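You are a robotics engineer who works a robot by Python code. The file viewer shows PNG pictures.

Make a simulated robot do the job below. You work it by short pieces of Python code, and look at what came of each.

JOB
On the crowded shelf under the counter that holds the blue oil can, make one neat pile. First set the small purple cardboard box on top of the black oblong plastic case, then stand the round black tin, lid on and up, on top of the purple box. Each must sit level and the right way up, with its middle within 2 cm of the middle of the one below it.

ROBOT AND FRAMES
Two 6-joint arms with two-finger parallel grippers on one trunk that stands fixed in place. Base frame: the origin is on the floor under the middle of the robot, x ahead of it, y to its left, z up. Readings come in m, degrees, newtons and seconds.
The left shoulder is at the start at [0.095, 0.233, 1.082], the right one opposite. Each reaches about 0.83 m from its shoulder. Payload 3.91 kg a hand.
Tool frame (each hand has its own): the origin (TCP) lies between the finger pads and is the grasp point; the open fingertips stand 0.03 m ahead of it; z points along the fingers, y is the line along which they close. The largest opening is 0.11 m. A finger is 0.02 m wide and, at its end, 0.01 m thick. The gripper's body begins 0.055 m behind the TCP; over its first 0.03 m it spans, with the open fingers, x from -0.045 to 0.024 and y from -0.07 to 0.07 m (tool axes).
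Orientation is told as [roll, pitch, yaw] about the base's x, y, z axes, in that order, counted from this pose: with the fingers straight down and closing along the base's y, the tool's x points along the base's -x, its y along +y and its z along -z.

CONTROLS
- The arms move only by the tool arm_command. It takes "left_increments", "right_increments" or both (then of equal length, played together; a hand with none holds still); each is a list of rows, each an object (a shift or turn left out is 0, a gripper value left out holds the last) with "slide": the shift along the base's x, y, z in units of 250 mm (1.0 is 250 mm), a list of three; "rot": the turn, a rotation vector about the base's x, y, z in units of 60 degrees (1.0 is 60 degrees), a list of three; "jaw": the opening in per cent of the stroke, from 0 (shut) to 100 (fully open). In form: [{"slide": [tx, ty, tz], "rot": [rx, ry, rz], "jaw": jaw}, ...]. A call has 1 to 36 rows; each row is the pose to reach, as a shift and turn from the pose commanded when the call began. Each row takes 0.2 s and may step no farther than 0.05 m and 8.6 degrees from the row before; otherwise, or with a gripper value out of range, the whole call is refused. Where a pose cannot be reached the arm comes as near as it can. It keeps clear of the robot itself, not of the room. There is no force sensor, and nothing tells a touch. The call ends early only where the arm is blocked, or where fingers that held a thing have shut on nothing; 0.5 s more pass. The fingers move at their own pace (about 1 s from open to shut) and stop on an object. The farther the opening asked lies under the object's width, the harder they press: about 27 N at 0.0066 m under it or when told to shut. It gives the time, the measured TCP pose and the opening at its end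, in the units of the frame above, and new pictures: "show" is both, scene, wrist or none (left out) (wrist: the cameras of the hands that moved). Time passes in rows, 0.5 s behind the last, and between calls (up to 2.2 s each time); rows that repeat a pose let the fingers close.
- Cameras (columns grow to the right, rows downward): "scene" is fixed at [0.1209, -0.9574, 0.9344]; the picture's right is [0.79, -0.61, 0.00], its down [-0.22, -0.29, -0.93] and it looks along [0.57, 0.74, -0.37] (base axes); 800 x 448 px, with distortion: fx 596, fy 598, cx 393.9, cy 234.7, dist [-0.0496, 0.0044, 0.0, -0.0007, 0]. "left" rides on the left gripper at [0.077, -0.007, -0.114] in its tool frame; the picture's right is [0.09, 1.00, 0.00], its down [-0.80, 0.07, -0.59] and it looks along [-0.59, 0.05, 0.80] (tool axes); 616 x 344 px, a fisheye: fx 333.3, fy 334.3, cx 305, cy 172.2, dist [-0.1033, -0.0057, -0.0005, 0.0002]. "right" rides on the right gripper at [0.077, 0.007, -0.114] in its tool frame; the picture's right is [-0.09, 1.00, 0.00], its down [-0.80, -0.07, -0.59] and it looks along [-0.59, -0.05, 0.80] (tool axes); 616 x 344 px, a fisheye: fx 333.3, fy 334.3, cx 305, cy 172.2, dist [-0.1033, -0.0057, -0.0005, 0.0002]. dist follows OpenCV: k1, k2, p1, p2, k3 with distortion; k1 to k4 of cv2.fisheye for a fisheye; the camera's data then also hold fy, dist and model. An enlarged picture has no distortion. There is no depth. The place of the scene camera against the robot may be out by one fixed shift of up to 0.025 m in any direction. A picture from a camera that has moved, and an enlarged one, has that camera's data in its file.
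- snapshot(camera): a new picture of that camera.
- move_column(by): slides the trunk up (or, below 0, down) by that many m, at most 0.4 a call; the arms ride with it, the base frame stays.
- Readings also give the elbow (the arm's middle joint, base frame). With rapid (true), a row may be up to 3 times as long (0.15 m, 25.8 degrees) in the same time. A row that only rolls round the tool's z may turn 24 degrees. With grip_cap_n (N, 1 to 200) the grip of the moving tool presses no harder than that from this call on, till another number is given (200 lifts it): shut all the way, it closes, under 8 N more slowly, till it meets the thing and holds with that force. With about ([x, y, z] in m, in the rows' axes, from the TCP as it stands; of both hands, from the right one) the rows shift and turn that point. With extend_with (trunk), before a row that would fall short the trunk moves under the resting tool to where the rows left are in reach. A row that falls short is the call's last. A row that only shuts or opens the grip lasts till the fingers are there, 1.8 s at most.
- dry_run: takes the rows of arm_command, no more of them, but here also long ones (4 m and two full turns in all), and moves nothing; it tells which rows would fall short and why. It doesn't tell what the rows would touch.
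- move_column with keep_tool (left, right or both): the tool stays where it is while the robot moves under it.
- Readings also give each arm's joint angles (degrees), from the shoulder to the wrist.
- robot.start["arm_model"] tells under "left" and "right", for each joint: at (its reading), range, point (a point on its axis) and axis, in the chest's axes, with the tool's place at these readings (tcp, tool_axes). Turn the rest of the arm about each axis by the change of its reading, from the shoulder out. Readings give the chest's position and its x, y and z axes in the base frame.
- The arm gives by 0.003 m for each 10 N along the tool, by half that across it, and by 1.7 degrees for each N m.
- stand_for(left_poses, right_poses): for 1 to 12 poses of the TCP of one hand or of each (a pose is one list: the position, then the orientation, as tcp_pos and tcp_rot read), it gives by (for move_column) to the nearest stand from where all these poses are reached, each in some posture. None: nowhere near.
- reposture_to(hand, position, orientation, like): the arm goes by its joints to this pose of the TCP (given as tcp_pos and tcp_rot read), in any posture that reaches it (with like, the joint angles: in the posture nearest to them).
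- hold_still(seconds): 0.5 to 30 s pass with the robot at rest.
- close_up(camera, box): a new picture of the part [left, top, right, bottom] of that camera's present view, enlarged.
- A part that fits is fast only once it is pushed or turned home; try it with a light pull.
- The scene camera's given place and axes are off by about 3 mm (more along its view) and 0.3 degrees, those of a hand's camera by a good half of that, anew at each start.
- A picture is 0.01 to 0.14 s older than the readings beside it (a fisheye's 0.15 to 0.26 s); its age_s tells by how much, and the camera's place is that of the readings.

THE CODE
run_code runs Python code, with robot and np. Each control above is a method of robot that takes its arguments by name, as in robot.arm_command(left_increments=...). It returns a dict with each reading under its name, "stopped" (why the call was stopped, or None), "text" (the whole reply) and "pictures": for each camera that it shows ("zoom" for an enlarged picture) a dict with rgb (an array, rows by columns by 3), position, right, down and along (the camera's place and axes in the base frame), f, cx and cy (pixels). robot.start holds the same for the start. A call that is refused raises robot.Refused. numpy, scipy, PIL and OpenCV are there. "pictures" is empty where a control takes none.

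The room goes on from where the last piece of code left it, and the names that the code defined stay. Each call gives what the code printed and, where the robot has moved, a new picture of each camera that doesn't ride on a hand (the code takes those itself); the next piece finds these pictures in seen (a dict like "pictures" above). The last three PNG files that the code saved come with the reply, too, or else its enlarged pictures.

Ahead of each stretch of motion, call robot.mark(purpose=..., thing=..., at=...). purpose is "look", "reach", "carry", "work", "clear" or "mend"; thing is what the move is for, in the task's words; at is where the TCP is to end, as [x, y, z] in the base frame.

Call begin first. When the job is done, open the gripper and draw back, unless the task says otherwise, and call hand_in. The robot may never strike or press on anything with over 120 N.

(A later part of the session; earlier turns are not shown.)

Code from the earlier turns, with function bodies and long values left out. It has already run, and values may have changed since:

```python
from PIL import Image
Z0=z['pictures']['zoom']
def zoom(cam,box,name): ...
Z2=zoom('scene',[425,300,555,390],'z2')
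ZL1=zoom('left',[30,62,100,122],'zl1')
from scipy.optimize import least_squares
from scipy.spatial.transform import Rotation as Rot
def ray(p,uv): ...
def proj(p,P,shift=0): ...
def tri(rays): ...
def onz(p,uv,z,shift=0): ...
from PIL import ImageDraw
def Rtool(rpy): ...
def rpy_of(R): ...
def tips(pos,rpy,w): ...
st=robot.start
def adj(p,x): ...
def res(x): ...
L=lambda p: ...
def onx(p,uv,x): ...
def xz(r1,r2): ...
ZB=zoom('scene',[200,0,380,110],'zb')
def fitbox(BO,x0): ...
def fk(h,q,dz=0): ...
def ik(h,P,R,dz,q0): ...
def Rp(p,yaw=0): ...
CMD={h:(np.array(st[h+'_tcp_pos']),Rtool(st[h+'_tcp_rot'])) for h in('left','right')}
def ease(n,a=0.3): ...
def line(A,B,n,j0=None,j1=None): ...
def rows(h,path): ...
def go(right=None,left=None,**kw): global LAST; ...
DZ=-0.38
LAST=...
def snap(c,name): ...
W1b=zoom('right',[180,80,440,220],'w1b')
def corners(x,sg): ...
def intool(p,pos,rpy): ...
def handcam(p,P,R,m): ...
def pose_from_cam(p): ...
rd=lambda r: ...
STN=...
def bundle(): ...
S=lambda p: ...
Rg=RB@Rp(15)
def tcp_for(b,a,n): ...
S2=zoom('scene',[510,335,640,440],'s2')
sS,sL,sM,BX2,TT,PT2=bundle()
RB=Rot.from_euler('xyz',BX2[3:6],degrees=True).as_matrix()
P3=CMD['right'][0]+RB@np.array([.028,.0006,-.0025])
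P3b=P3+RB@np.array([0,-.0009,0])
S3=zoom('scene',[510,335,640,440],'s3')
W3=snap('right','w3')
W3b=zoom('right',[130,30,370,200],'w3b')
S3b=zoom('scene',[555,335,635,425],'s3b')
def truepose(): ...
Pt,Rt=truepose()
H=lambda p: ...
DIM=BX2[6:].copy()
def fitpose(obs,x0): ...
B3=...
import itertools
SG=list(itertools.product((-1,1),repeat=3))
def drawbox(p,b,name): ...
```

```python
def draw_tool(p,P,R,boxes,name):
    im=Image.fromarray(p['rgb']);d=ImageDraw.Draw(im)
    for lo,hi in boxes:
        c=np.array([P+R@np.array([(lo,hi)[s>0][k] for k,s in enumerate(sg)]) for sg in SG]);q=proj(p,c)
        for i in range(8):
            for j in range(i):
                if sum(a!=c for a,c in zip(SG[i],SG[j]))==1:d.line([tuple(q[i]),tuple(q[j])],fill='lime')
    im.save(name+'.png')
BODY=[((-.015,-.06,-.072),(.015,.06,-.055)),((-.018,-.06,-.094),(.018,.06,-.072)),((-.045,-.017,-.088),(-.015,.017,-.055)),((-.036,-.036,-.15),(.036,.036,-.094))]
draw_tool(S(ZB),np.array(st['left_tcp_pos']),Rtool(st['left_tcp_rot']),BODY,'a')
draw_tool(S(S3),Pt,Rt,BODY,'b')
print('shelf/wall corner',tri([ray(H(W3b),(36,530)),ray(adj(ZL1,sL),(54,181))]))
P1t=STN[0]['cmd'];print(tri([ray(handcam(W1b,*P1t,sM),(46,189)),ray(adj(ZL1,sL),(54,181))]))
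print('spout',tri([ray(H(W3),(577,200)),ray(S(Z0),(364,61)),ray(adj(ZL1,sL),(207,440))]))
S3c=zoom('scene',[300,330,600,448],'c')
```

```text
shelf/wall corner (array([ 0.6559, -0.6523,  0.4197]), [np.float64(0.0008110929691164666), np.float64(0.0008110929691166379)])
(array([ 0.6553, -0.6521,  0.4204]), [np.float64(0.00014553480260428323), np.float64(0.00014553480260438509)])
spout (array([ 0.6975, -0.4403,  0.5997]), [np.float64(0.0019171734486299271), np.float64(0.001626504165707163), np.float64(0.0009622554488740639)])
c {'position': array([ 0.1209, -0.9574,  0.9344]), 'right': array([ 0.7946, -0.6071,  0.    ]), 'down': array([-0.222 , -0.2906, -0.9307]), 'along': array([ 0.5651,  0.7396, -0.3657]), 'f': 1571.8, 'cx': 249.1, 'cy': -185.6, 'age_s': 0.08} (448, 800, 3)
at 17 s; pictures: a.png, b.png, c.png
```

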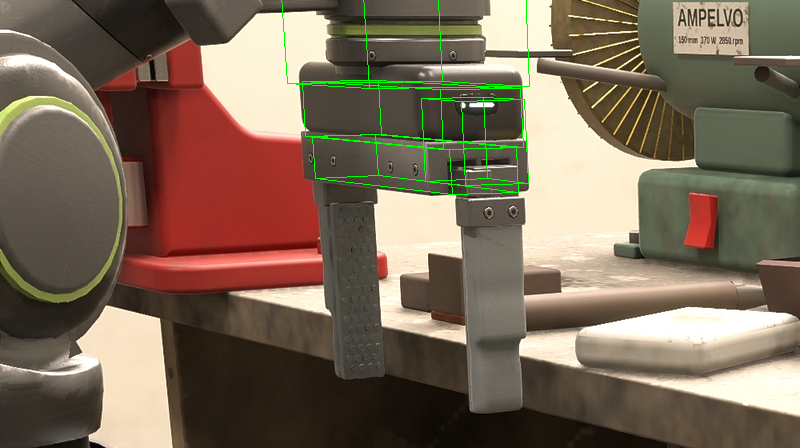

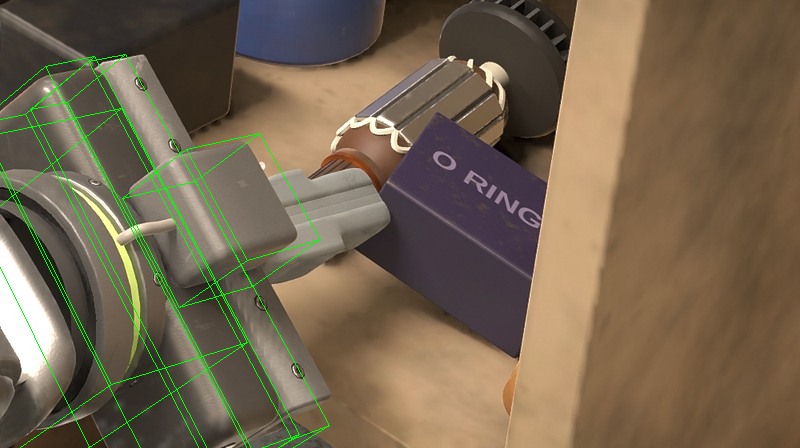

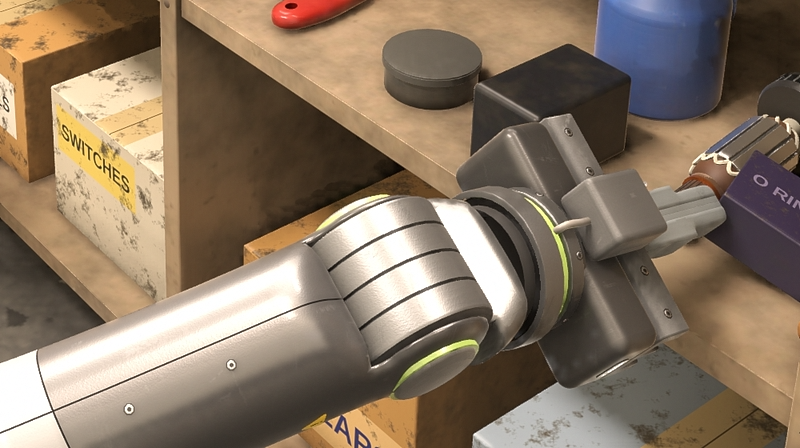

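```python
def grid(lo,hi,st_=.004):
    g=np.stack(np.meshgrid(*[np.linspace(a,b,max(2,int(abs(b-a)/st_)+1)) for a,b in zip(lo,hi)],indexing='ij'),-1)
    m=np.zeros(g.shape[:3],bool);m[[0,-1]]=1;m[:,[0,-1]]=1;m[:,:,[0,-1]]=1;return g[m]
th=np.linspace(0,2*np.pi,30)
HB=np.vstack([grid((-.018,-.06,-.10),(.018,.06,-.055)),grid((-.045,-.017,-.088),(-.015,.017,-.055)),grid((.06,-.015,-.15),(.11,.03,-.10)),
 [[.04*np.cos(t),.04*np.sin(t),z] for t in th for z in np.linspace(-.16,-.10,8)],[[.05*np.cos(t),.05*np.sin(t),z] for t in th for z in np.linspace(-.23,-.16,8)]])
def fingers(w):
    f=np.vstack([grid((-.01,w/2,0),(.01,w/2+.01,.03),.002),grid((-.01,w/2,-.055),(.01,w/2+.015,.002),.003)]);return np.vstack([f,f*[1,-1,1]])
def sdbox(p,c,R,half):
    q=np.abs((p-c)@R)-half;return np.linalg.norm(np.maximum(q,0),axis=1)+np.minimum(q.max(1),0)
def sdcyl(p,a,b,r):
    a,b=np.array(a),np.array(b);l=np.linalg.norm(b-a);u=(b-a)/l;t=(p-(a+b)/2)@u;rr=np.linalg.norm(p-(a+b)/2-np.outer(t,u),axis=1)
    q=np.c_[rr-r,np.abs(t)-l/2];return np.linalg.norm(np.maximum(q,0),axis=1)+np.minimum(q.max(1),0)
I3=np.eye(3)
def eul(b): return Rot.from_euler('xyz',b[3:6],degrees=True).as_matrix()
arm_ax=lambda x:(x,-.5415,.4305+(x-.6887)*.12)
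BOXNOW=B3
OBS={'wall':lambda p:sdbox(p,np.array([.845,-.662,.4]),I3,np.array([.2,.01,.4])),
'shelf':lambda p:sdbox(p,np.array([.855,-.4,.4103]),I3,np.array([.2,.26,.01])),
'case':lambda p:sdbox(p,np.array([.71,-.45,.446]),I3,np.array([.04,.025,.0255])),
'spout':lambda p:np.minimum(sdcyl(p,(.694,-.44,.6),(.76,-.44,.6),.007),sdcyl(p,(.76,-.44,.6),(.812,-.44,.56),.012)),
'can':lambda p:sdcyl(p,(.815,-.44,.42),(.815,-.44,.54),.04),
'armat':lambda p:np.minimum(sdcyl(p,arm_ax(.689),arm_ax(.735),.012),sdcyl(p,arm_ax(.738),arm_ax(.80),.022)),
'handle':lambda p:sdcyl(p,(.68,-.6367,.4325),(.775,-.628,.430),.0145),
'box':lambda p:sdbox(p,BOXNOW[:3],eul(BOXNOW),DIM/2)}
def clear(P,R,w,extra=None):
    p=P+np.vstack([HB,fingers(w)]+([] if extra is None else [extra]))@R.T
    return {k:round(float(f(p).min())*1000) for k,f in OBS.items()}
def check(path,w,extra=None):
    q=LAST['right_joint angles']
    for P,R,j in path:
        w=w if j is None else j
        q,e=ik('right',P,R,DZ,q);print(P,np.round(q[[0,1,3,4,5,6]]),round(e,4),clear(P,R,w,extra))
print(clear(*CMD['right'],0))
for p,lean,yaw in[(40,12,-8),(40,18,-8),(45,18,-8),(45,15,-12),(50,20,-12)]:
    R=Rp(p,yaw)@Rot.from_euler('x',lean,degrees=True).as_matrix()
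    P=np.array([.781,-.595,.442])-R@np.array([.01,0,.03])
    print(p,lean,yaw,R[:,2]);check([(P,R,.01),(P+[-.03,0,0],R,.01),(P+[-.06,0,0],R,.01)],.01)
```

```text
{'wall': 43, 'shelf': 20, 'case': 61, 'spout': 129, 'can': 122, 'armat': 10, 'handle': 45, 'box': 0}
40 12 -8 [ 0.7131 -0.3102 -0.6287]
[ 0.766  -0.5866  0.4685] [ 54.  40.  34.  24. -45.  -5.] 0.0 {'wall': 24, 'shelf': 20, 'case': 37, 'spout': 53, 'can': 55, 'armat': 9, 'handle': 9, 'box': 6}
[ 0.736  -0.5866  0.4685] [ 46.  42.  50.  25. -52.   0.] 0.0 {'wall': 24, 'shelf': 20, 'case': 37, 'spout': 69, 'can': 76, 'armat': 11, 'handle': 11, 'box': -9}
[ 0.706  -0.5866  0.4685] [ 39.  45.  60.  27. -56.   4.] 0.0 {'wall': 24, 'shelf': 20, 'case': 37, 'spout': 86, 'can': 100, 'armat': 20, 'handle': 13, 'box': -15}
40 18 -8 [ 0.6785 -0.4074 -0.6113]
[ 0.767  -0.5837  0.468 ] [ 54.  38.  36.  12. -46.   4.] 0.0 {'wall': 35, 'shelf': 19, 'case': 28, 'spout': 33, 'can': 46, 'armat': 6, 'handle': 10, 'box': 6}
[ 0.737  -0.5837  0.468 ] [ 46.  40.  51.  14. -53.   7.] 0.0 {'wall': 35, 'shelf': 19, 'case': 28, 'spout': 52, 'can': 67, 'armat': 8, 'handle': 12, 'box': -9}
[ 0.707  -0.5837  0.468 ] [ 39.  42.  62.  16. -58.  10.] 0.0 {'wall': 35, 'shelf': 19, 'case': 28, 'spout': 75, 'can': 91, 'armat': 20, 'handle': 14, 'box': -15}
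45 18 -8 [ 0.6229 -0.3996 -0.6725]
[ 0.7693 -0.584   0.4692] [ 59.  37.  28.  12. -48.   0.] 0.0 {'wall': 34, 'shelf': 18, 'case': 31, 'spout': 25, 'can': 43, 'armat': 7, 'handle': 10, 'box': 7}
[ 0.7393 -0.584   0.4692] [ 50.  39.  46.  14. -57.   4.] 0.0 {'wall': 34, 'shelf': 18, 'case': 31, 'spout': 44, 'can': 63, 'armat': 9, 'handle': 12, 'box': -9}
[ 0.7093 -0.584   0.4692] [ 43.  42.  58.  17. -62.   7.] 0.0 {'wall': 34, 'shelf': 18, 'case': 31, 'spout': 64, 'can': 87, 'armat': 20, 'handle': 14, 'box': -15}
45 15 -12 [ 0.6143 -0.3952 -0.683 ]
[ 0.7695 -0.5846  0.4696] [ 60.  37.  27.  12. -48.   2.] 0.0 {'wall': 32, 'shelf': 19, 'case': 31, 'spout': 26, 'can': 44, 'armat': 8, 'handle': 10, 'box': 7}
[ 0.7395 -0.5846  0.4696] [ 50.  40.  45.  15. -57.   6.] 0.0 {'wall': 32, 'shelf': 19, 'case': 33, 'spout': 43, 'can': 63, 'armat': 10, 'handle': 12, 'box': -9}
[ 0.7095 -0.5846  0.4696] [ 43.  42.  57.  17. -63.   9.] 0.0 {'wall': 32, 'shelf': 19, 'case': 33, 'spout': 63, 'can': 86, 'armat': 20, 'handle': 14, 'box': -15}
50 20 -12 [ 0.5197 -0.4601 -0.7198]
[ 0.7729 -0.5828  0.47  ] [ 71.  35.   7.   2. -43.   5.] 0.0021 {'wall': 39, 'shelf': 18, 'case': 22, 'spout': 4, 'can': 32, 'armat': 6, 'handle': 11, 'box': 8}
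[ 0.7429 -0.5828  0.47  ] [ 73.  36.   2.   2. -44.   3.] 0.0202 {'wall': 39, 'shelf': 18, 'case': 29, 'spout': 19, 'can': 52, 'armat': 8, 'handle': 13, 'box': -8}
[ 0.7129 -0.5828  0.47  ] [ 73.  37.   2.   3. -48.   2.] 0.0423 {'wall': 39, 'shelf': 18, 'case': 29, 'spout': 41, 'can': 75, 'armat': 20, 'handle': 15, 'box': -15}
at 17 s; pictures: none, as the robot has not moved
```

```python
from math import comb
def bez(ctrl,Ra,Rb,n,j0=None,j1=None,tp=np.zeros(3),rwin=(0,1),jwin=(0,1),a=.3):
    ctrl=np.array(ctrl,float);m=len(ctrl)-1;u=np.linspace(0,1,400)
    c=sum(comb(m,i)*((1-u)**(m-i)*u**i)[:,None]*ctrl[i] for i in range(m+1))
    l=np.r_[0,np.cumsum(np.linalg.norm(np.diff(c,axis=0),axis=1))];l/=l[-1]
    rv=Rot.from_matrix(Rb@Ra.T).as_rotvec();out=[]
    win=lambda s,w:float(np.clip((s-w[0])/(w[1]-w[0]),0,1))
    for s in ease(n,a):
        R=Rot.from_rotvec(rv*win(s,rwin)).as_matrix()@Ra
        p=np.array([np.interp(s,l,c[:,k]) for k in range(3)])
        out.append((p-R@tp,R,None if j1 is None else j0+(j1-j0)*win(s,jwin)))
    return out
TC=np.array([.01,0,.03])
Rh=Rp(42,-8)@Rot.from_euler('x',10,degrees=True).as_matrix()
c0=CMD['right'][0]+CMD['right'][1]@TC;print(c0)
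path=bez([c0,c0+[-.02,.003,.02],[.71,-.58,.505],[.775,-.594,.470]],CMD['right'][1],Rh,12,0,.014,tp=TC,jwin=(.25,.8))
path=[(P,R,(0 if j<.006 else .014)) for P,R,j in path]
check(path,0);print(robot.dry_run(right_increments=rows('right',path))['text'])
```

```text
[ 0.6973 -0.5604  0.4458]
[ 0.6686 -0.5655  0.4621] [ 20.  49.  69.  75. -21.   6.] 0.0 {'wall': 44, 'shelf': 21, 'case': 62, 'spout': 128, 'can': 122, 'armat': 11, 'handle': 46, 'box': 2}
[ 0.666  -0.5651  0.4681] [ 20.  50.  71.  69. -23.  11.] 0.0 {'wall': 47, 'shelf': 27, 'case': 65, 'spout': 124, 'can': 124, 'armat': 16, 'handle': 49, 'box': 5}
[ 0.6656 -0.5661  0.479 ] [ 21.  52.  73.  62. -28.  16.] 0.0 {'wall': 46, 'shelf': 37, 'case': 69, 'spout': 115, 'can': 126, 'armat': 25, 'handle': 54, 'box': 9}
[ 0.6723 -0.5697  0.4921] [ 24.  53.  73.  57. -34.  17.] 0.0 {'wall': 39, 'shelf': 49, 'case': 71, 'spout': 104, 'can': 125, 'armat': 36, 'handle': 55, 'box': 7}
[ 0.6842 -0.574   0.5014] [ 28.  52.  70.  53. -40.  15.] 0.0 {'wall': 27, 'shelf': 57, 'case': 72, 'spout': 93, 'can': 122, 'armat': 39, 'handle': 55, 'box': 12}
[ 0.6984 -0.5779  0.5064] [ 33.  51.  66.  49. -45.  11.] 0.0 {'wall': 18, 'shelf': 59, 'case': 71, 'spout': 85, 'can': 112, 'armat': 35, 'handle': 48, 'box': 19}
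[ 0.7134 -0.5811  0.508 ] [ 38.  49.  61.  45. -49.   7.] 0.0 {'wall': 17, 'shelf': 61, 'case': 70, 'spout': 78, 'can': 108, 'armat': 34, 'handle': 45, 'box': 21}
[ 0.7284 -0.5836  0.5068] [ 43.  47.  56.  40. -52.   3.] 0.0 {'wall': 17, 'shelf': 60, 'case': 68, 'spout': 69, 'can': 93, 'armat': 31, 'handle': 42, 'box': 20}
[ 0.7426 -0.5853  0.5037] [ 48.  45.  49.  34. -53.  -1.] 0.0 {'wall': 18, 'shelf': 57, 'case': 64, 'spout': 65, 'can': 78, 'armat': 27, 'handle': 38, 'box': 20}
[ 0.7527 -0.5862  0.5004] [ 52.  43.  43.  30. -53.  -4.] 0.0 {'wall': 20, 'shelf': 52, 'case': 60, 'spout': 64, 'can': 68, 'armat': 25, 'handle': 34, 'box': 22}
[ 0.7586 -0.5866  0.498 ] [ 54.  42.  39.  28. -52.  -6.] 0.0 {'wall': 21, 'shelf': 49, 'case': 57, 'spout': 59, 'can': 62, 'armat': 23, 'handle': 32, 'box': 23}
[ 0.7606 -0.5867  0.4972] [ 55.  42.  38.  27. -52.  -7.] 0.0 {'wall': 21, 'shelf': 48, 'case': 56, 'spout': 56, 'can': 60, 'armat': 23, 'handle': 31, 'box': 24}
every row is in reach
at 17 s; pictures: scene
```

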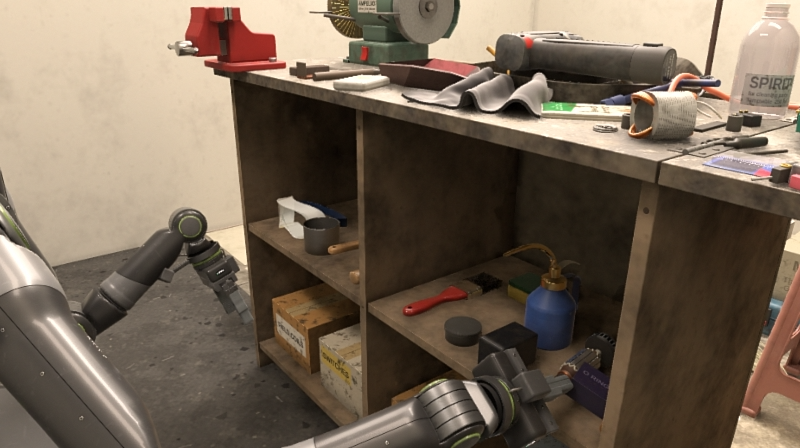

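```python
robot.mark(purpose='mend',thing='small purple cardboard box',at=[float(v) for v in path[-1][0]])
r=go(right=path)
W4=snap('right','w4');W4a=zoom('right',[185,0,435,170],'w4a');S4=zoom('scene',[510,300,640,440],'s4')
```

```text
time_s: 19.7
left_tcp_pos: [0.5017, 0.1099, 0.3496]
left_tcp_rot: [-15.2, -17.8, 0.2]
left_width: 0.1101
left_joint angles: [17.2, -10.6, 0.0, 109.8, 4.0, -107.2, 5.3]
left_elbow: [0.1944, 0.1668, 0.3704]
right_tcp_pos: [0.7601, -0.5859, 0.4999]
right_tcp_rot: [-9.8, -48.0, -8.1]
right_width: 0.0142
right_joint angles: [54.0, 42.3, 0.0, 40.8, 27.4, -53.7, -5.5]
right_elbow: [0.3562, -0.4322, 0.5809]
right joints allow a turn about the tool's z of: [170.0, -160.0]
trunk travel left (down, up): [-0.189, 0.751]
chest position: [0.0025, -0.0006, 0.6951]
chest axes: [[1.0, 0.0, -0.0043], [0.0, 1.0, 0.0017], [0.0043, -0.0017, 1.0]]
cmd [ 0.7606 -0.5867  0.4972] [-10. -48.  -8.]
w4a {'position': array([ 0.6308, -0.541 ,  0.5149]), 'right': array([ 0.3207,  0.9459, -0.048 ]), 'down': array([0.0952, 0.0183, 0.9953]), 'along': array([ 0.9424, -0.3238, -0.0842]), 'f': 661.9, 'cx': 293.2, 'cy': 523.1, 'age_s': 0.2} (616, 616, 3)
s4 {'position': array([ 0.1209, -0.9574,  0.9344]), 'right': array([ 0.7946, -0.6071,  0.    ]), 'down': array([-0.222 , -0.2906, -0.9307]), 'along': array([ 0.5651,  0.7396, -0.3657]), 'f': 1874.1, 'cx': -176.2, 'cy': -205.3, 'age_s': 0.072} (448, 800, 3)
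at 20 s; pictures: scene, w4.png, w4a.png, s4.png
```

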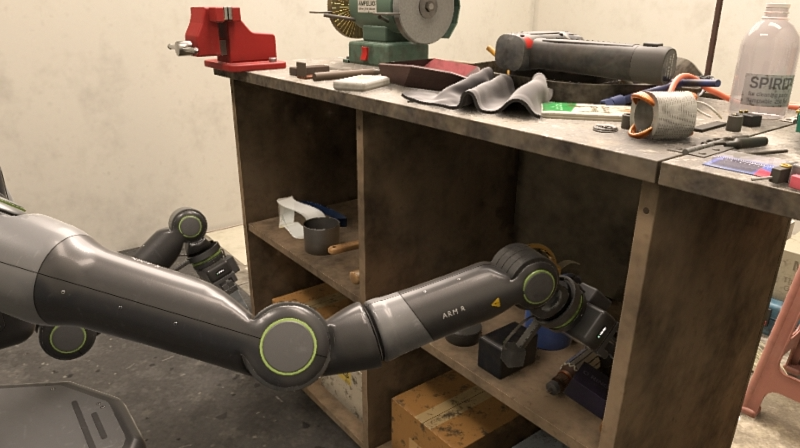

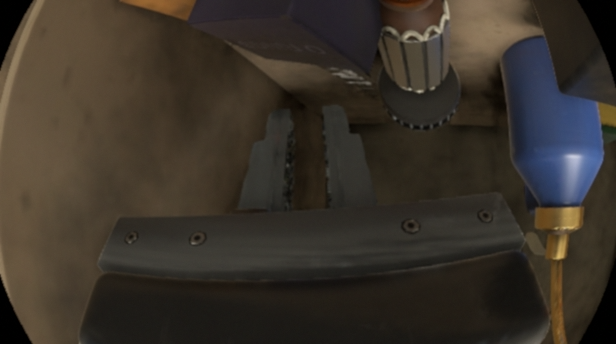

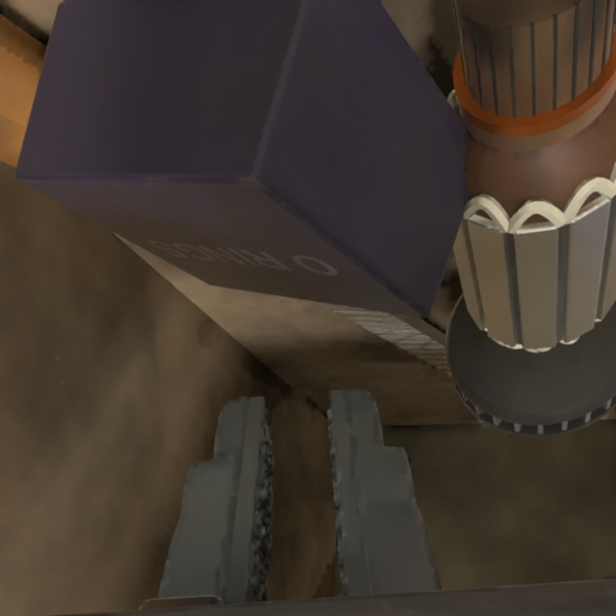

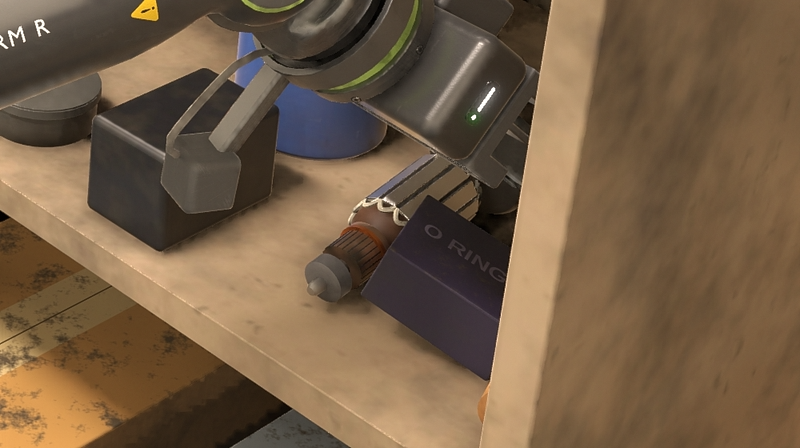

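```python
def truepose(p=None):
    rs=[CMD['right'],rd(LAST)]+([pose_from_cam(p)] if p is not None else [])
    print('poses',[r[0] for r in rs])
    return np.mean([r[0] for r in rs],0),Rot.from_matrix([r[1] for r in rs]).mean().as_matrix()
Pt,Rt=truepose(W4)
B4=fitpose([(S(S4),(1,1,1),(428,196)),(S(S4),(-1,1,1),(391,248)),(S(S4),(-1,1,-1),(362,295)),(S(S4),(-1,-1,-1),(488,382)),
(H(W4a),(-1,-1,1),(15,178)),(H(W4a),(-1,1,1),(253,179)),(H(W4a),(1,1,1),(427,319)),(H(W4a),(1,-1,1),(209,286))],B3[:6])
BOXNOW=B4
c0=CMD['right'][0]+CMD['right'][1]@TC
path=bez([c0,[.795,-.595,.447],[.80,-.595,.433],[.765,-.595,.437],[.748,-.594,.437]],Rh,Rh,12,tp=TC,a=.2)
check(path,.014)
print('blade',onz(H(W4a),(335,310),.428),onz(H(W4a),(385,313),.428),onz(H(W4a),(440,360),.425))
```

```text
poses [array([ 0.7606, -0.5867,  0.4972]), array([ 0.7601, -0.5859,  0.4999]), array([ 0.7599, -0.5859,  0.4979])]
[ 0.7305 -0.5886  0.444  19.1878 -0.2812 18.0445] [ 1.5 -0.5  1.3  1.2  1.1  0.8  0.6 -0.5 -2.  -0.8  0.   0.2  2.9  0.8
  0.5 -0.2]
[ 0.7616 -0.5868  0.496 ] [ 55.  42.  37.  27. -52.  -7.] 0.0 {'wall': 21, 'shelf': 47, 'case': 55, 'spout': 56, 'can': 59, 'armat': 22, 'handle': 30, 'box': 22}
[ 0.7647 -0.5869  0.4923] [ 56.  41.  35.  27. -50.  -8.] 0.0 {'wall': 21, 'shelf': 43, 'case': 53, 'spout': 55, 'can': 58, 'armat': 20, 'handle': 27, 'box': 21}
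[ 0.7691 -0.5871  0.4864] [ 58.  41.  31.  27. -48.  -9.] 0.0 {'wall': 21, 'shelf': 37, 'case': 49, 'spout': 54, 'can': 55, 'armat': 17, 'handle': 22, 'box': 20}
[ 0.773  -0.5873  0.4799] [ 59.  40.  27.  27. -46. -10.] 0.0 {'wall': 21, 'shelf': 30, 'case': 45, 'spout': 53, 'can': 53, 'armat': 15, 'handle': 18, 'box': 18}
[ 0.7745 -0.5875  0.4725] [ 60.  40.  24.  28. -44. -12.] 0.0 {'wall': 20, 'shelf': 23, 'case': 42, 'spout': 53, 'can': 52, 'armat': 10, 'handle': 14, 'box': 13}
[ 0.7699 -0.5876  0.4668] [ 58.  40.  27.  28. -45. -10.] 0.0 {'wall': 20, 'shelf': 17, 'case': 40, 'spout': 55, 'can': 55, 'armat': 7, 'handle': 8, 'box': 6}
[ 0.7626 -0.5875  0.4647] [ 55.  40.  32.  28. -47.  -8.] 0.0 {'wall': 20, 'shelf': 15, 'case': 39, 'spout': 59, 'can': 59, 'armat': 6, 'handle': 5, 'box': 0}
[ 0.755  -0.5874  0.464 ] [ 52.  41.  37.  28. -49.  -7.] 0.0 {'wall': 21, 'shelf': 15, 'case': 39, 'spout': 63, 'can': 64, 'armat': 6, 'handle': 5, 'box': -4}
[ 0.7473 -0.5872  0.4639] [ 50.  41.  41.  28. -50.  -5.] 0.0 {'wall': 21, 'shelf': 14, 'case': 38, 'spout': 67, 'can': 69, 'armat': 6, 'handle': 6, 'box': -8}
[ 0.74   -0.587   0.4641] [ 48.  42.  45.  28. -52.  -4.] 0.0 {'wall': 21, 'shelf': 15, 'case': 38, 'spout': 71, 'can': 75, 'armat': 7, 'handle': 7, 'box': -11}
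[ 0.7352 -0.5868  0.4642] [ 47.  42.  47.  28. -53.  -3.] 0.0 {'wall': 21, 'shelf': 15, 'case': 38, 'spout': 73, 'can': 78, 'armat': 7, 'handle': 7, 'box': -13}
[ 0.7336 -0.5867  0.4642] [ 46.  43.  48.  28. -53.  -3.] 0.0 {'wall': 21, 'shelf': 15, 'case': 38, 'spout': 74, 'can': 79, 'armat': 7, 'handle': 8, 'box': -14}
blade [ 0.829 -0.601  0.428] [ 0.8347 -0.5859  0.428 ] [ 0.8917 -0.575   0.425 ]
at 20 s; pictures: none, as the robot has not moved
```

```python
robot.mark(purpose='mend',thing='small purple cardboard box',at=[float(v) for v in path[-1][0]])
r=go(right=path)
W5=snap('right','w5');W5a=zoom('right',[150,30,450,200],'w5a');S5=zoom('scene',[510,330,640,440],'s5')
```

```text
time_s: 22.5
left_tcp_pos: [0.5017, 0.11, 0.3495]
left_tcp_rot: [-15.2, -17.8, 0.2]
left_width: 0.1101
left_joint angles: [17.2, -10.6, 0.0, 109.8, 4.0, -107.2, 5.3]
left_elbow: [0.1973, 0.1658, 0.3708]
right_tcp_pos: [0.7336, -0.586, 0.4671]
right_tcp_rot: [-9.9, -48.1, -8.2]
right_width: 0.0142
right_joint angles: [45.3, 43.1, 0.0, 50.4, 28.6, -54.3, -1.7]
right_elbow: [0.3232, -0.4454, 0.5459]
right joints allow a turn about the tool's z of: [170.0, -170.0]
trunk travel left (down, up): [-0.189, 0.751]
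chest position: [0.0024, -0.0006, 0.6951]
chest axes: [[1.0, 0.0, -0.0041], [0.0, 1.0, 0.0017], [0.0041, -0.0017, 1.0]]
cmd [ 0.7336 -0.5867  0.4642] [-10. -48.  -8.]
w5a {'position': array([ 0.6043, -0.5408,  0.4837]), 'right': array([ 0.3222,  0.9455, -0.0465]), 'down': array([0.0937, 0.017 , 0.9955]), 'along': array([ 0.942 , -0.3252, -0.0831]), 'f': 559.6, 'cx': 320.8, 'cy': 428.7, 'age_s': 0.209} (616, 616, 3)
s5 {'position': array([ 0.1209, -0.9574,  0.9344]), 'right': array([ 0.7946, -0.6071,  0.    ]), 'down': array([-0.222 , -0.2906, -0.9307]), 'along': array([ 0.5651,  0.7396, -0.3657]), 'f': 2374.4, 'cx': -330.2, 'cy': -379.6, 'age_s': 0.081} (448, 800, 3)
at 22 s; pictures: scene, w5.png, w5a.png, s5.png
```

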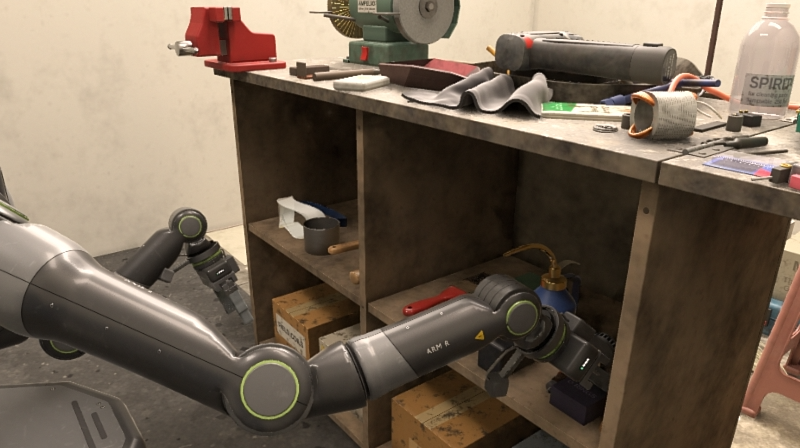

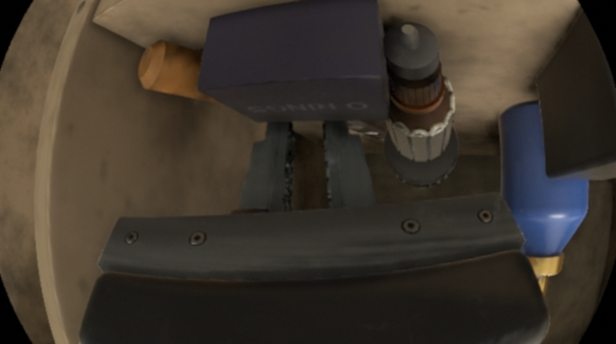

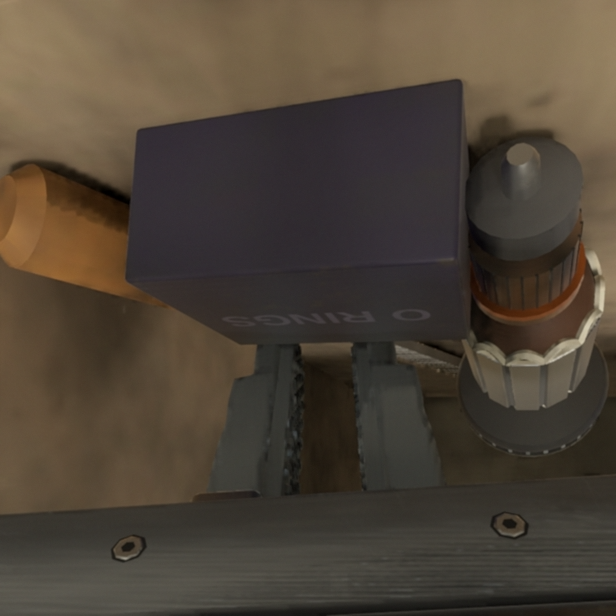

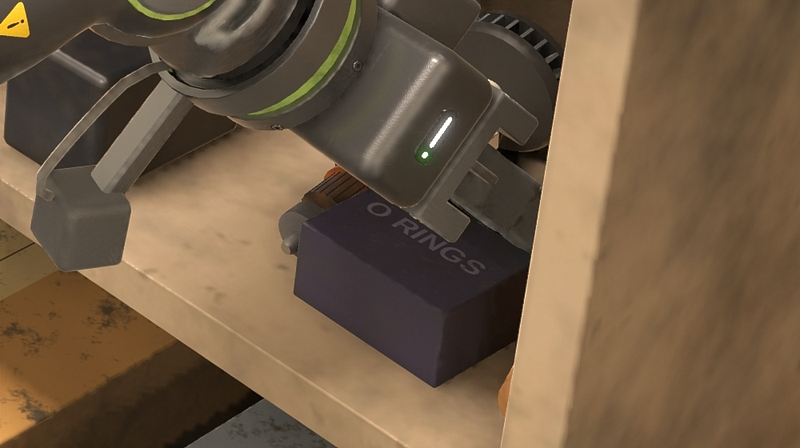

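```python
Pt,Rt=truepose(W5)
B5=fitpose([(S(S5),(-1,1,1),(299,223)),(S(S5),(-1,-1,1),(445,312)),(S(S5),(-1,1,-1),(293,293)),(S(S5),(-1,-1,-1),(435,388)),
(H(W5a),(-1,-1,1),(125,281)),(H(W5a),(-1,1,1),(461,259)),(H(W5a),(1,1,1),(470,339)),(H(W5a),(1,-1,1),(240,344)),(H(W5a),(-1,-1,-1),(136,128)),(H(W5a),(-1,1,-1),(461,78))],B3[:6])
for s,c in zip(SG,corners(B5,SG)):print(s,c)
print('shaft',tri([ray(H(W5a),(520,154)),ray(S(S5),(286,248))]),'handle',onx(H(W5),(147,67),.68))
print('edge',onz(S(S5),(330,400),.4203),onz(S(S5),(140,283),.4203))
```

```text
poses [array([ 0.7336, -0.5867,  0.4642]), array([ 0.7336, -0.586 ,  0.4671]), array([ 0.7334, -0.5859,  0.4668])]
[ 0.7106 -0.5814  0.4346 -0.1225  0.1199 -2.07  ] [ 4.8 -0.7  2.6  0.9  2.3  1.   1.6 -0.5 -2.1  1.4  0.2  1.1  1.9  0.5
 -1.3  1.4 -1.1 -0.5  5.2 -3.5]
(-1, -1, -1) [ 0.6854 -0.6101  0.4201]
(-1, -1, 1) [ 0.6854 -0.61    0.4494]
(-1, 1, -1) [ 0.6875 -0.551   0.42  ]
(-1, 1, 1) [ 0.6875 -0.551   0.4493]
(1, -1, -1) [ 0.7337 -0.6118  0.42  ]
(1, -1, 1) [ 0.7338 -0.6117  0.4493]
(1, 1, -1) [ 0.7359 -0.5528  0.4199]
(1, 1, 1) [ 0.7359 -0.5527  0.4492]
shaft (array([ 0.6906, -0.5429,  0.4325]), [np.float64(0.00031559240334993316), np.float64(0.00031559240335001984)]) handle [ 0.68   -0.6324  0.4381]
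edge [ 0.6527 -0.5932  0.4203] [ 0.6492 -0.515   0.4203]
at 22 s; pictures: none, as the robot has not moved
```

```python
c0=CMD['right'][0]+CMD['right'][1]@TC
c1=c0+[-.033,0,0]
pA=bez([c0,c1],Rh,Rh,6,tp=TC)
Rg=Rp(25,-2)
pB=bez([c1,c1+[.004,0,.028],[.70,-.585,.472],[.664,-.5805,.457]],Rh,Rg,9,.014,.074,tp=TC,rwin=(.2,1),jwin=(.3,.85),a=.25)
BOXNOW=B5.copy();BOXNOW[0]-=.033
check(pA+pB,.014);print(robot.dry_run(right_increments=rows('right',pA+pB))['text'])
```

```text
[ 0.7314 -0.5867  0.4642] [ 46.  43.  49.  28. -53.  -2.] 0.0 {'wall': 21, 'shelf': 15, 'case': 38, 'spout': 75, 'can': 81, 'armat': 8, 'handle': 8, 'box': 20}
[ 0.725  -0.5867  0.4642] [ 44.  43.  51.  29. -54.  -1.] 0.0 {'wall': 21, 'shelf': 15, 'case': 38, 'spout': 79, 'can': 86, 'armat': 12, 'handle': 8, 'box': 15}
[ 0.7171 -0.5867  0.4642] [ 42.  44.  54.  29. -55.  -0.] 0.0 {'wall': 21, 'shelf': 15, 'case': 38, 'spout': 85, 'can': 92, 'armat': 14, 'handle': 9, 'box': 10}
[ 0.7093 -0.5867  0.4642] [ 41.  45.  57.  30. -56.   1.] 0.0 {'wall': 21, 'shelf': 15, 'case': 38, 'spout': 87, 'can': 99, 'armat': 16, 'handle': 9, 'box': 5}
[ 0.7028 -0.5867  0.4642] [ 39.  45.  59.  30. -57.   2.] 0.0 {'wall': 21, 'shelf': 15, 'case': 38, 'spout': 89, 'can': 104, 'armat': 18, 'handle': 10, 'box': 1}
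[ 0.7006 -0.5867  0.4642] [ 39.  45.  60.  30. -57.   2.] 0.0 {'wall': 21, 'shelf': 15, 'case': 39, 'spout': 90, 'can': 106, 'armat': 19, 'handle': 10, 'box': 0}
[ 0.7009 -0.5867  0.4666] [ 39.  45.  60.  30. -58.   2.] 0.0 {'wall': 21, 'shelf': 17, 'case': 39, 'spout': 89, 'can': 106, 'armat': 19, 'handle': 11, 'box': 1}
[ 0.701  -0.5863  0.4739] [ 39.  46.  61.  30. -58.   2.] 0.0 {'wall': 22, 'shelf': 24, 'case': 42, 'spout': 84, 'can': 106, 'armat': 21, 'handle': 15, 'box': 6}
[ 0.697  -0.5851  0.4836] [ 38.  47.  63.  33. -58.   2.] 0.0 {'wall': 21, 'shelf': 35, 'case': 47, 'spout': 83, 'can': 111, 'armat': 25, 'handle': 23, 'box': 12}
[ 0.6871 -0.5832  0.4892] [ 34.  49.  67.  38. -55.   2.] 0.0 {'wall': 21, 'shelf': 41, 'case': 54, 'spout': 92, 'can': 118, 'armat': 25, 'handle': 26, 'box': 14}
[ 0.6751 -0.5815  0.4897] [ 30.  52.  71.  44. -51.   1.] 0.0 {'wall': 24, 'shelf': 43, 'case': 63, 'spout': 103, 'can': 116, 'armat': 22, 'handle': 24, 'box': 14}
[ 0.6629 -0.5803  0.4873] [ 26.  54.  74.  49. -46.  -1.] 0.0 {'wall': 26, 'shelf': 42, 'case': 61, 'spout': 114, 'can': 117, 'armat': 19, 'handle': 20, 'box': 13}
[ 0.6513 -0.5798  0.4833] [ 22.  55.  75.  55. -40.  -4.] 0.0 {'wall': 20, 'shelf': 39, 'case': 55, 'spout': 128, 'can': 120, 'armat': 21, 'handle': 18, 'box': 13}
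[ 0.6436 -0.5797  0.4799] [ 19.  56.  76.  61. -37.  -8.] 0.0 {'wall': 20, 'shelf': 37, 'case': 58, 'spout': 138, 'can': 127, 'armat': 25, 'handle': 20, 'box': 11}
[ 0.6411 -0.5797  0.4787] [ 18.  56.  76.  62. -35.  -9.] 0.0 {'wall': 20, 'shelf': 37, 'case': 59, 'spout': 141, 'can': 129, 'armat': 27, 'handle': 21, 'box': 10}
every row is in reach
at 22 s; pictures: scene
```

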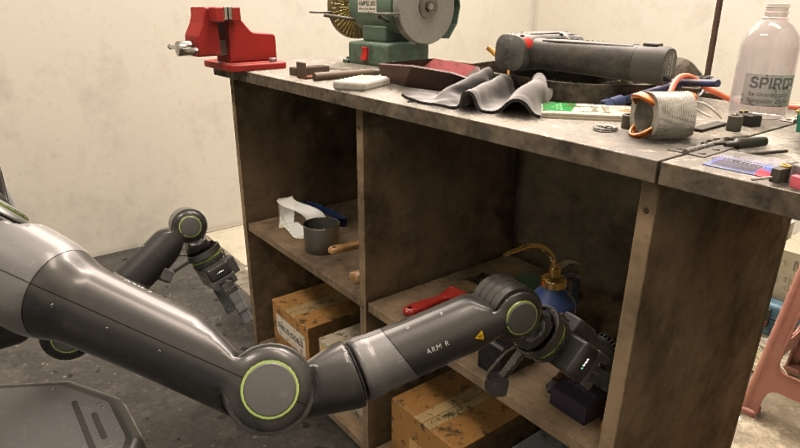

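```python
robot.mark(purpose='mend',thing='small purple cardboard box',at=[float(v) for v in pB[-1][0]])
r=go(right=pA+pB)
W6=snap('right','w6');W6a=zoom('right',[150,0,450,170],'w6a');S6=zoom('scene',[490,335,630,445],'s6')
```

```text
time_s: 25.9
left_tcp_pos: [0.5017, 0.11, 0.3495]
left_tcp_rot: [-15.2, -17.8, 0.2]
left_width: 0.1101
left_joint angles: [17.2, -10.5, 0.0, 109.7, 4.1, -107.1, 5.3]
left_elbow: [0.1973, 0.1658, 0.3708]
right_tcp_pos: [0.6408, -0.5803, 0.4801]
right_tcp_rot: [-0.4, -64.9, -1.7]
right_width: 0.0737
right_joint angles: [17.9, 57.2, 0.0, 77.3, 61.7, -35.4, -7.3]
right_elbow: [0.1853, -0.5273, 0.5235]
right joints allow a turn about the tool's z of: [180.0, -160.0]
trunk travel left (down, up): [-0.189, 0.751]
chest position: [0.0027, -0.0019, 0.6947]
chest axes: [[1.0, 0.0, -0.0034], [0.0, 1.0, 0.0021], [0.0034, -0.0021, 1.0]]
cmd [ 0.6411 -0.5797  0.4787] [  0. -65.  -2.]
w6a {'position': array([ 0.5043, -0.5685,  0.459 ]), 'right': array([0.0721, 0.9945, 0.0759]), 'down': array([-0.2008, -0.0601,  0.9778]), 'along': array([ 0.977 , -0.0857,  0.1953]), 'f': 528.7, 'cx': 321.0, 'cy': 487.4, 'age_s': 0.203} (616, 616, 3)
s6 {'position': array([ 0.1209, -0.9574,  0.9344]), 'right': array([ 0.7946, -0.6071,  0.    ]), 'down': array([-0.222 , -0.2906, -0.9307]), 'along': array([ 0.5651,  0.7396, -0.3657]), 'f': 2374.4, 'cx': -269.7, 'cy': -399.4, 'age_s': 0.074} (448, 800, 3)
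at 26 s; pictures: scene, w6.png, w6a.png, s6.png
```

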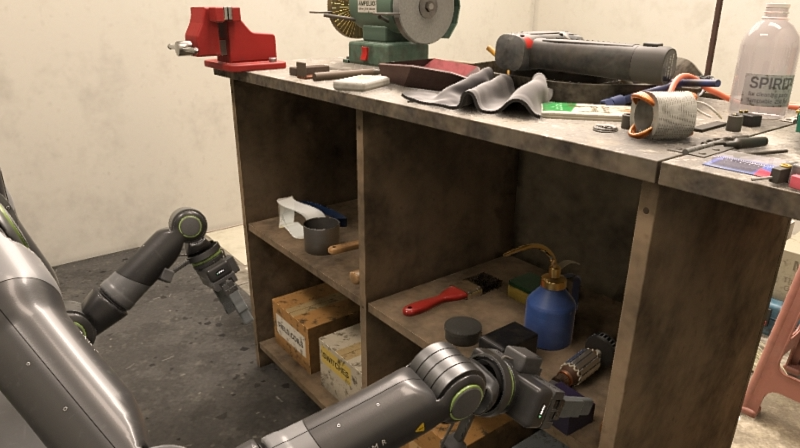

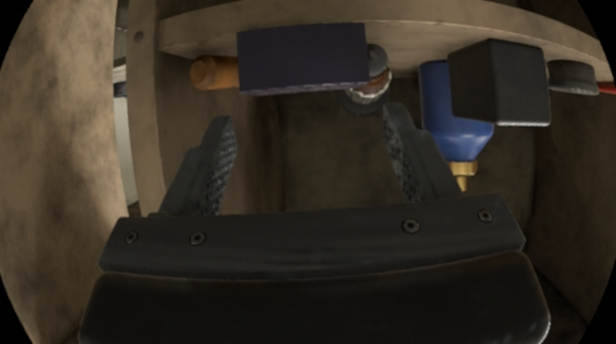

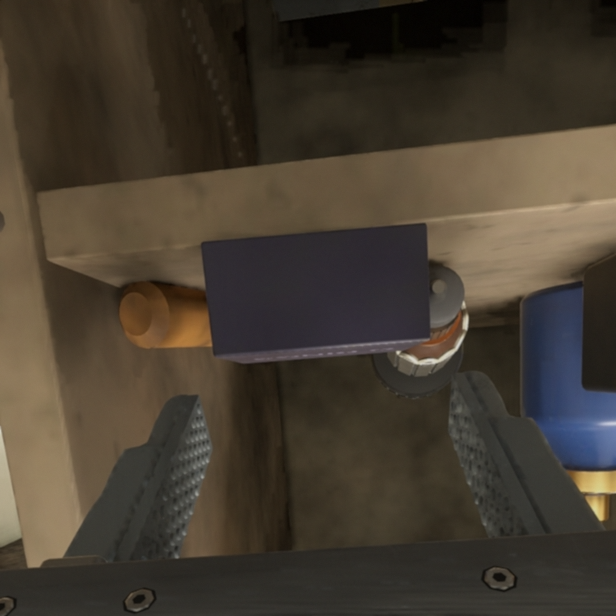

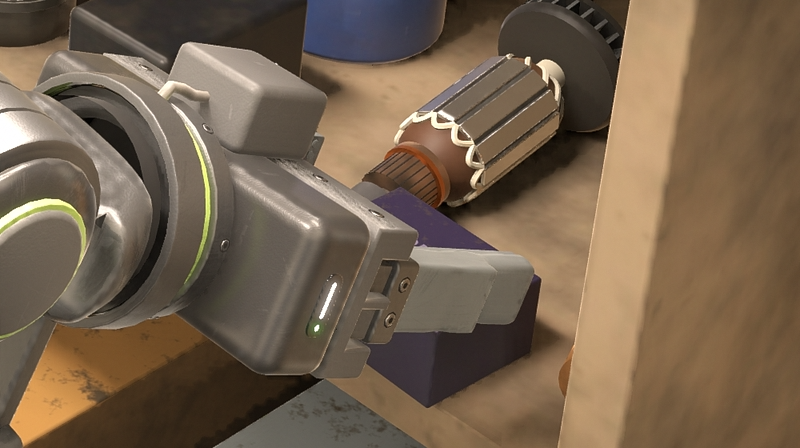

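```python
Pt,Rt=truepose(W6)
B6=fitpose([(S(S6),(1,1,1),(402,187)),(S(S6),(1,-1,1),(542,278)),(S(S6),(1,-1,-1),(531,351)),(S(S6),(-1,-1,-1),(427,408)),
(H(W6a),(-1,-1,1),(213,356)),(H(W6a),(-1,1,1),(431,338)),(H(W6a),(-1,-1,-1),(201,242)),(H(W6a),(-1,1,-1),(427,223))],B5[:6])
BOXNOW=B6
print('handle',onx(H(W6a),(134,314),.68),'shaft',onx(H(W6a),(439,286),.69))
Rg=Rp(25,B6[5])
err=Pt-CMD['right'][0];print(err)
cg=B6[:3]+Rot.from_euler('z',B6[5],degrees=True).apply([-.007,0,0]);cg[2]=.4203+.0055
cg=cg-err*[1,1,.7]
c0=CMD['right'][0]+CMD['right'][1]@TC
path=bez([c0,cg],CMD['right'][1],Rg,6,tp=TC,rwin=(0,.6))
check(path,.074)
```

```text
poses [array([ 0.6411, -0.5797,  0.4787]), array([ 0.6408, -0.5803,  0.4801]), array([ 0.6399, -0.5802,  0.4805])]
[ 0.6772 -0.5817  0.4352 -0.1053 -2.6164 -4.6386] [-0.5 -0.2 -1.   0.7  1.5  0.4  1.9  3.   0.8  0.8  1.8  0.9  0.5  0.1
  0.4  0.3]
handle [ 0.68   -0.6418  0.4314] shaft [ 0.69  -0.543  0.43 ]
[-0.0005 -0.0004  0.001 ]
[ 0.6415 -0.5796  0.4766] [ 18.  56.  76.  62. -35.  -8.] 0.0 {'wall': 20, 'shelf': 35, 'case': 58, 'spout': 142, 'can': 129, 'armat': 25, 'handle': 20, 'box': 9}
[ 0.6428 -0.5793  0.4704] [ 19.  55.  76.  60. -35.  -7.] 0.0 {'wall': 20, 'shelf': 28, 'case': 56, 'spout': 143, 'can': 127, 'armat': 20, 'handle': 17, 'box': 7}
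[ 0.6444 -0.579   0.4628] [ 19.  54.  75.  57. -34.  -6.] 0.0 {'wall': 21, 'shelf': 21, 'case': 55, 'spout': 146, 'can': 125, 'armat': 15, 'handle': 13, 'box': 7}
[ 0.6461 -0.5789  0.4552] [ 19.  53.  74.  56. -34.  -6.] 0.0 {'wall': 21, 'shelf': 13, 'case': 54, 'spout': 149, 'can': 124, 'armat': 10, 'handle': 8, 'box': 7}
[ 0.6474 -0.5789  0.4489] [ 19.  52.  73.  57. -33.  -7.] 0.0 {'wall': 21, 'shelf': 7, 'case': 54, 'spout': 153, 'can': 123, 'armat': 6, 'handle': 5, 'box': 7}
[ 0.6478 -0.5789  0.4468] [ 19.  52.  73.  57. -33.  -7.] 0.0 {'wall': 21, 'shelf': 5, 'case': 54, 'spout': 154, 'can': 122, 'armat': 5, 'handle': 4, 'box': 7}
at 26 s; pictures: none, as the robot has not moved
```

```python
robot.mark(purpose='reach',thing='small purple cardboard box',at=[float(v) for v in path[-1][0]])
r=go(right=path+[(path[-1][0],path[-1][1],.05)],grip_cap_n=16)
W7=snap('right','w7');W7a=zoom('right',[180,40,440,200],'w7a');S7=zoom('scene',[490,335,630,445],'s7')
```

```text
time_s: 28.7
left_tcp_pos: [0.5017, 0.1099, 0.3495]
left_tcp_rot: [-15.2, -17.8, 0.2]
left_width: 0.1101
left_joint angles: [17.2, -10.5, 0.0, 109.7, 4.1, -107.1, 5.3]
left_elbow: [0.1973, 0.1658, 0.3708]
right_tcp_pos: [0.648, -0.579, 0.4484]
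right_tcp_rot: [-0.5, -65.0, -4.3]
right_width: 0.0585
right_joint angles: [18.2, 52.8, 0.0, 74.8, 55.2, -32.9, -5.2]
right_elbow: [0.1914, -0.512, 0.5046]
right joints allow a turn about the tool's z of: [180.0, -160.0]
trunk travel left (down, up): [-0.189, 0.751]
chest position: [0.0027, -0.0017, 0.6947]
chest axes: [[1.0, 0.0, -0.0034], [0.0, 1.0, 0.0019], [0.0034, -0.0019, 1.0]]
cmd [ 0.6478 -0.5789  0.4468] [  0.     -65.      -4.6386]
w7a {'position': array([ 0.5131, -0.5595,  0.4261]), 'right': array([0.1197, 0.99  , 0.0747]), 'down': array([-0.2073, -0.0487,  0.977 ]), 'along': array([ 0.9709, -0.1324,  0.1995]), 'f': 675.9, 'cx': 294.0, 'cy': 434.5, 'age_s': 0.211} (616, 616, 3)
s7 {'position': array([ 0.1209, -0.9574,  0.9344]), 'right': array([ 0.7946, -0.6071,  0.    ]), 'down': array([-0.222 , -0.2906, -0.9307]), 'along': array([ 0.5651,  0.7396, -0.3657]), 'f': 2374.4, 'cx': -269.7, 'cy': -399.4, 'age_s': 0.083} (448, 800, 3)
at 29 s; pictures: scene, w7.png, w7a.png, s7.png
```

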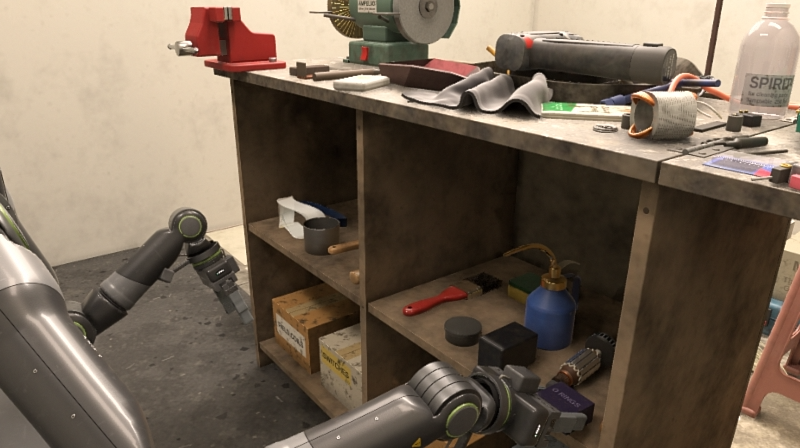

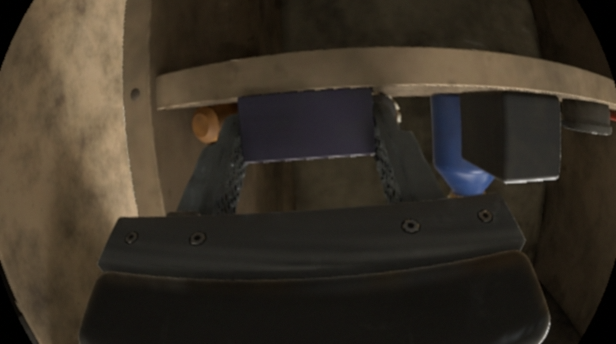

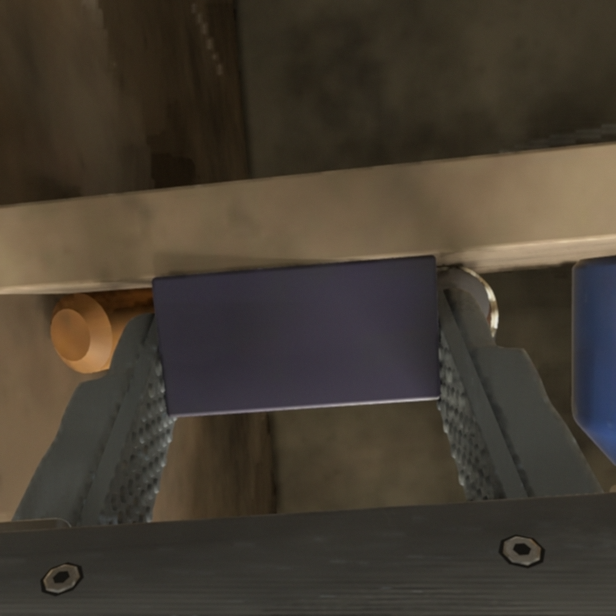

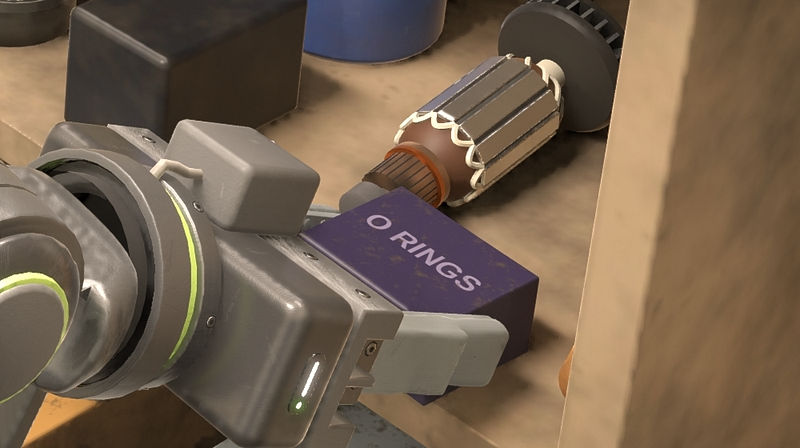

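```python
Pt,Rt=truepose(W7)
B7=fitpose([(S(S7),(1,1,1),(402,186)),(S(S7),(1,-1,1),(539,277)),(S(S7),(1,-1,-1),(529,350)),(S(S7),(-1,-1,-1),(422,406)),(S(S7),(-1,1,1),(297,235)),
(H(W7a),(-1,-1,1),(169,418)),(H(W7a),(-1,1,1),(441,401)),(H(W7a),(-1,-1,-1),(152,277)),(H(W7a),(-1,1,-1),(435,255))],B6[:6])
W7c=zoom('right',[450,70,616,200],'w7c');W7cH=H(W7c)
CASE=np.array([.71,-.4498,.4463,0,0,-.5,.080,.050,.052])
drawbox(W7cH,CASE,'a');drawbox(S(Z2),CASE,'b')
```

```text
poses [array([ 0.6478, -0.5789,  0.4468]), array([ 0.648 , -0.579 ,  0.4484]), array([ 0.6478, -0.5777,  0.4482])]
[ 0.6781 -0.5808  0.4347  0.1612 -2.1522 -4.7303] [-0.7 -0.2  1.3  1.2  2.   0.9  5.4  3.2  1.4  1.6 -3.   1.   5.  -0.7
 -0.6  1.5  5.7  0.9]
w7c {'position': array([ 0.5131, -0.5595,  0.4261]), 'right': array([0.1197, 0.99  , 0.0747]), 'down': array([-0.2073, -0.0487,  0.977 ]), 'along': array([ 0.9709, -0.1324,  0.1995]), 'f': 266.9, 'cx': 43.5, 'cy': 572.2, 'age_s': 0.211} (616, 616, 3)
at 29 s; pictures: w7c.png, a.png, b.png
```

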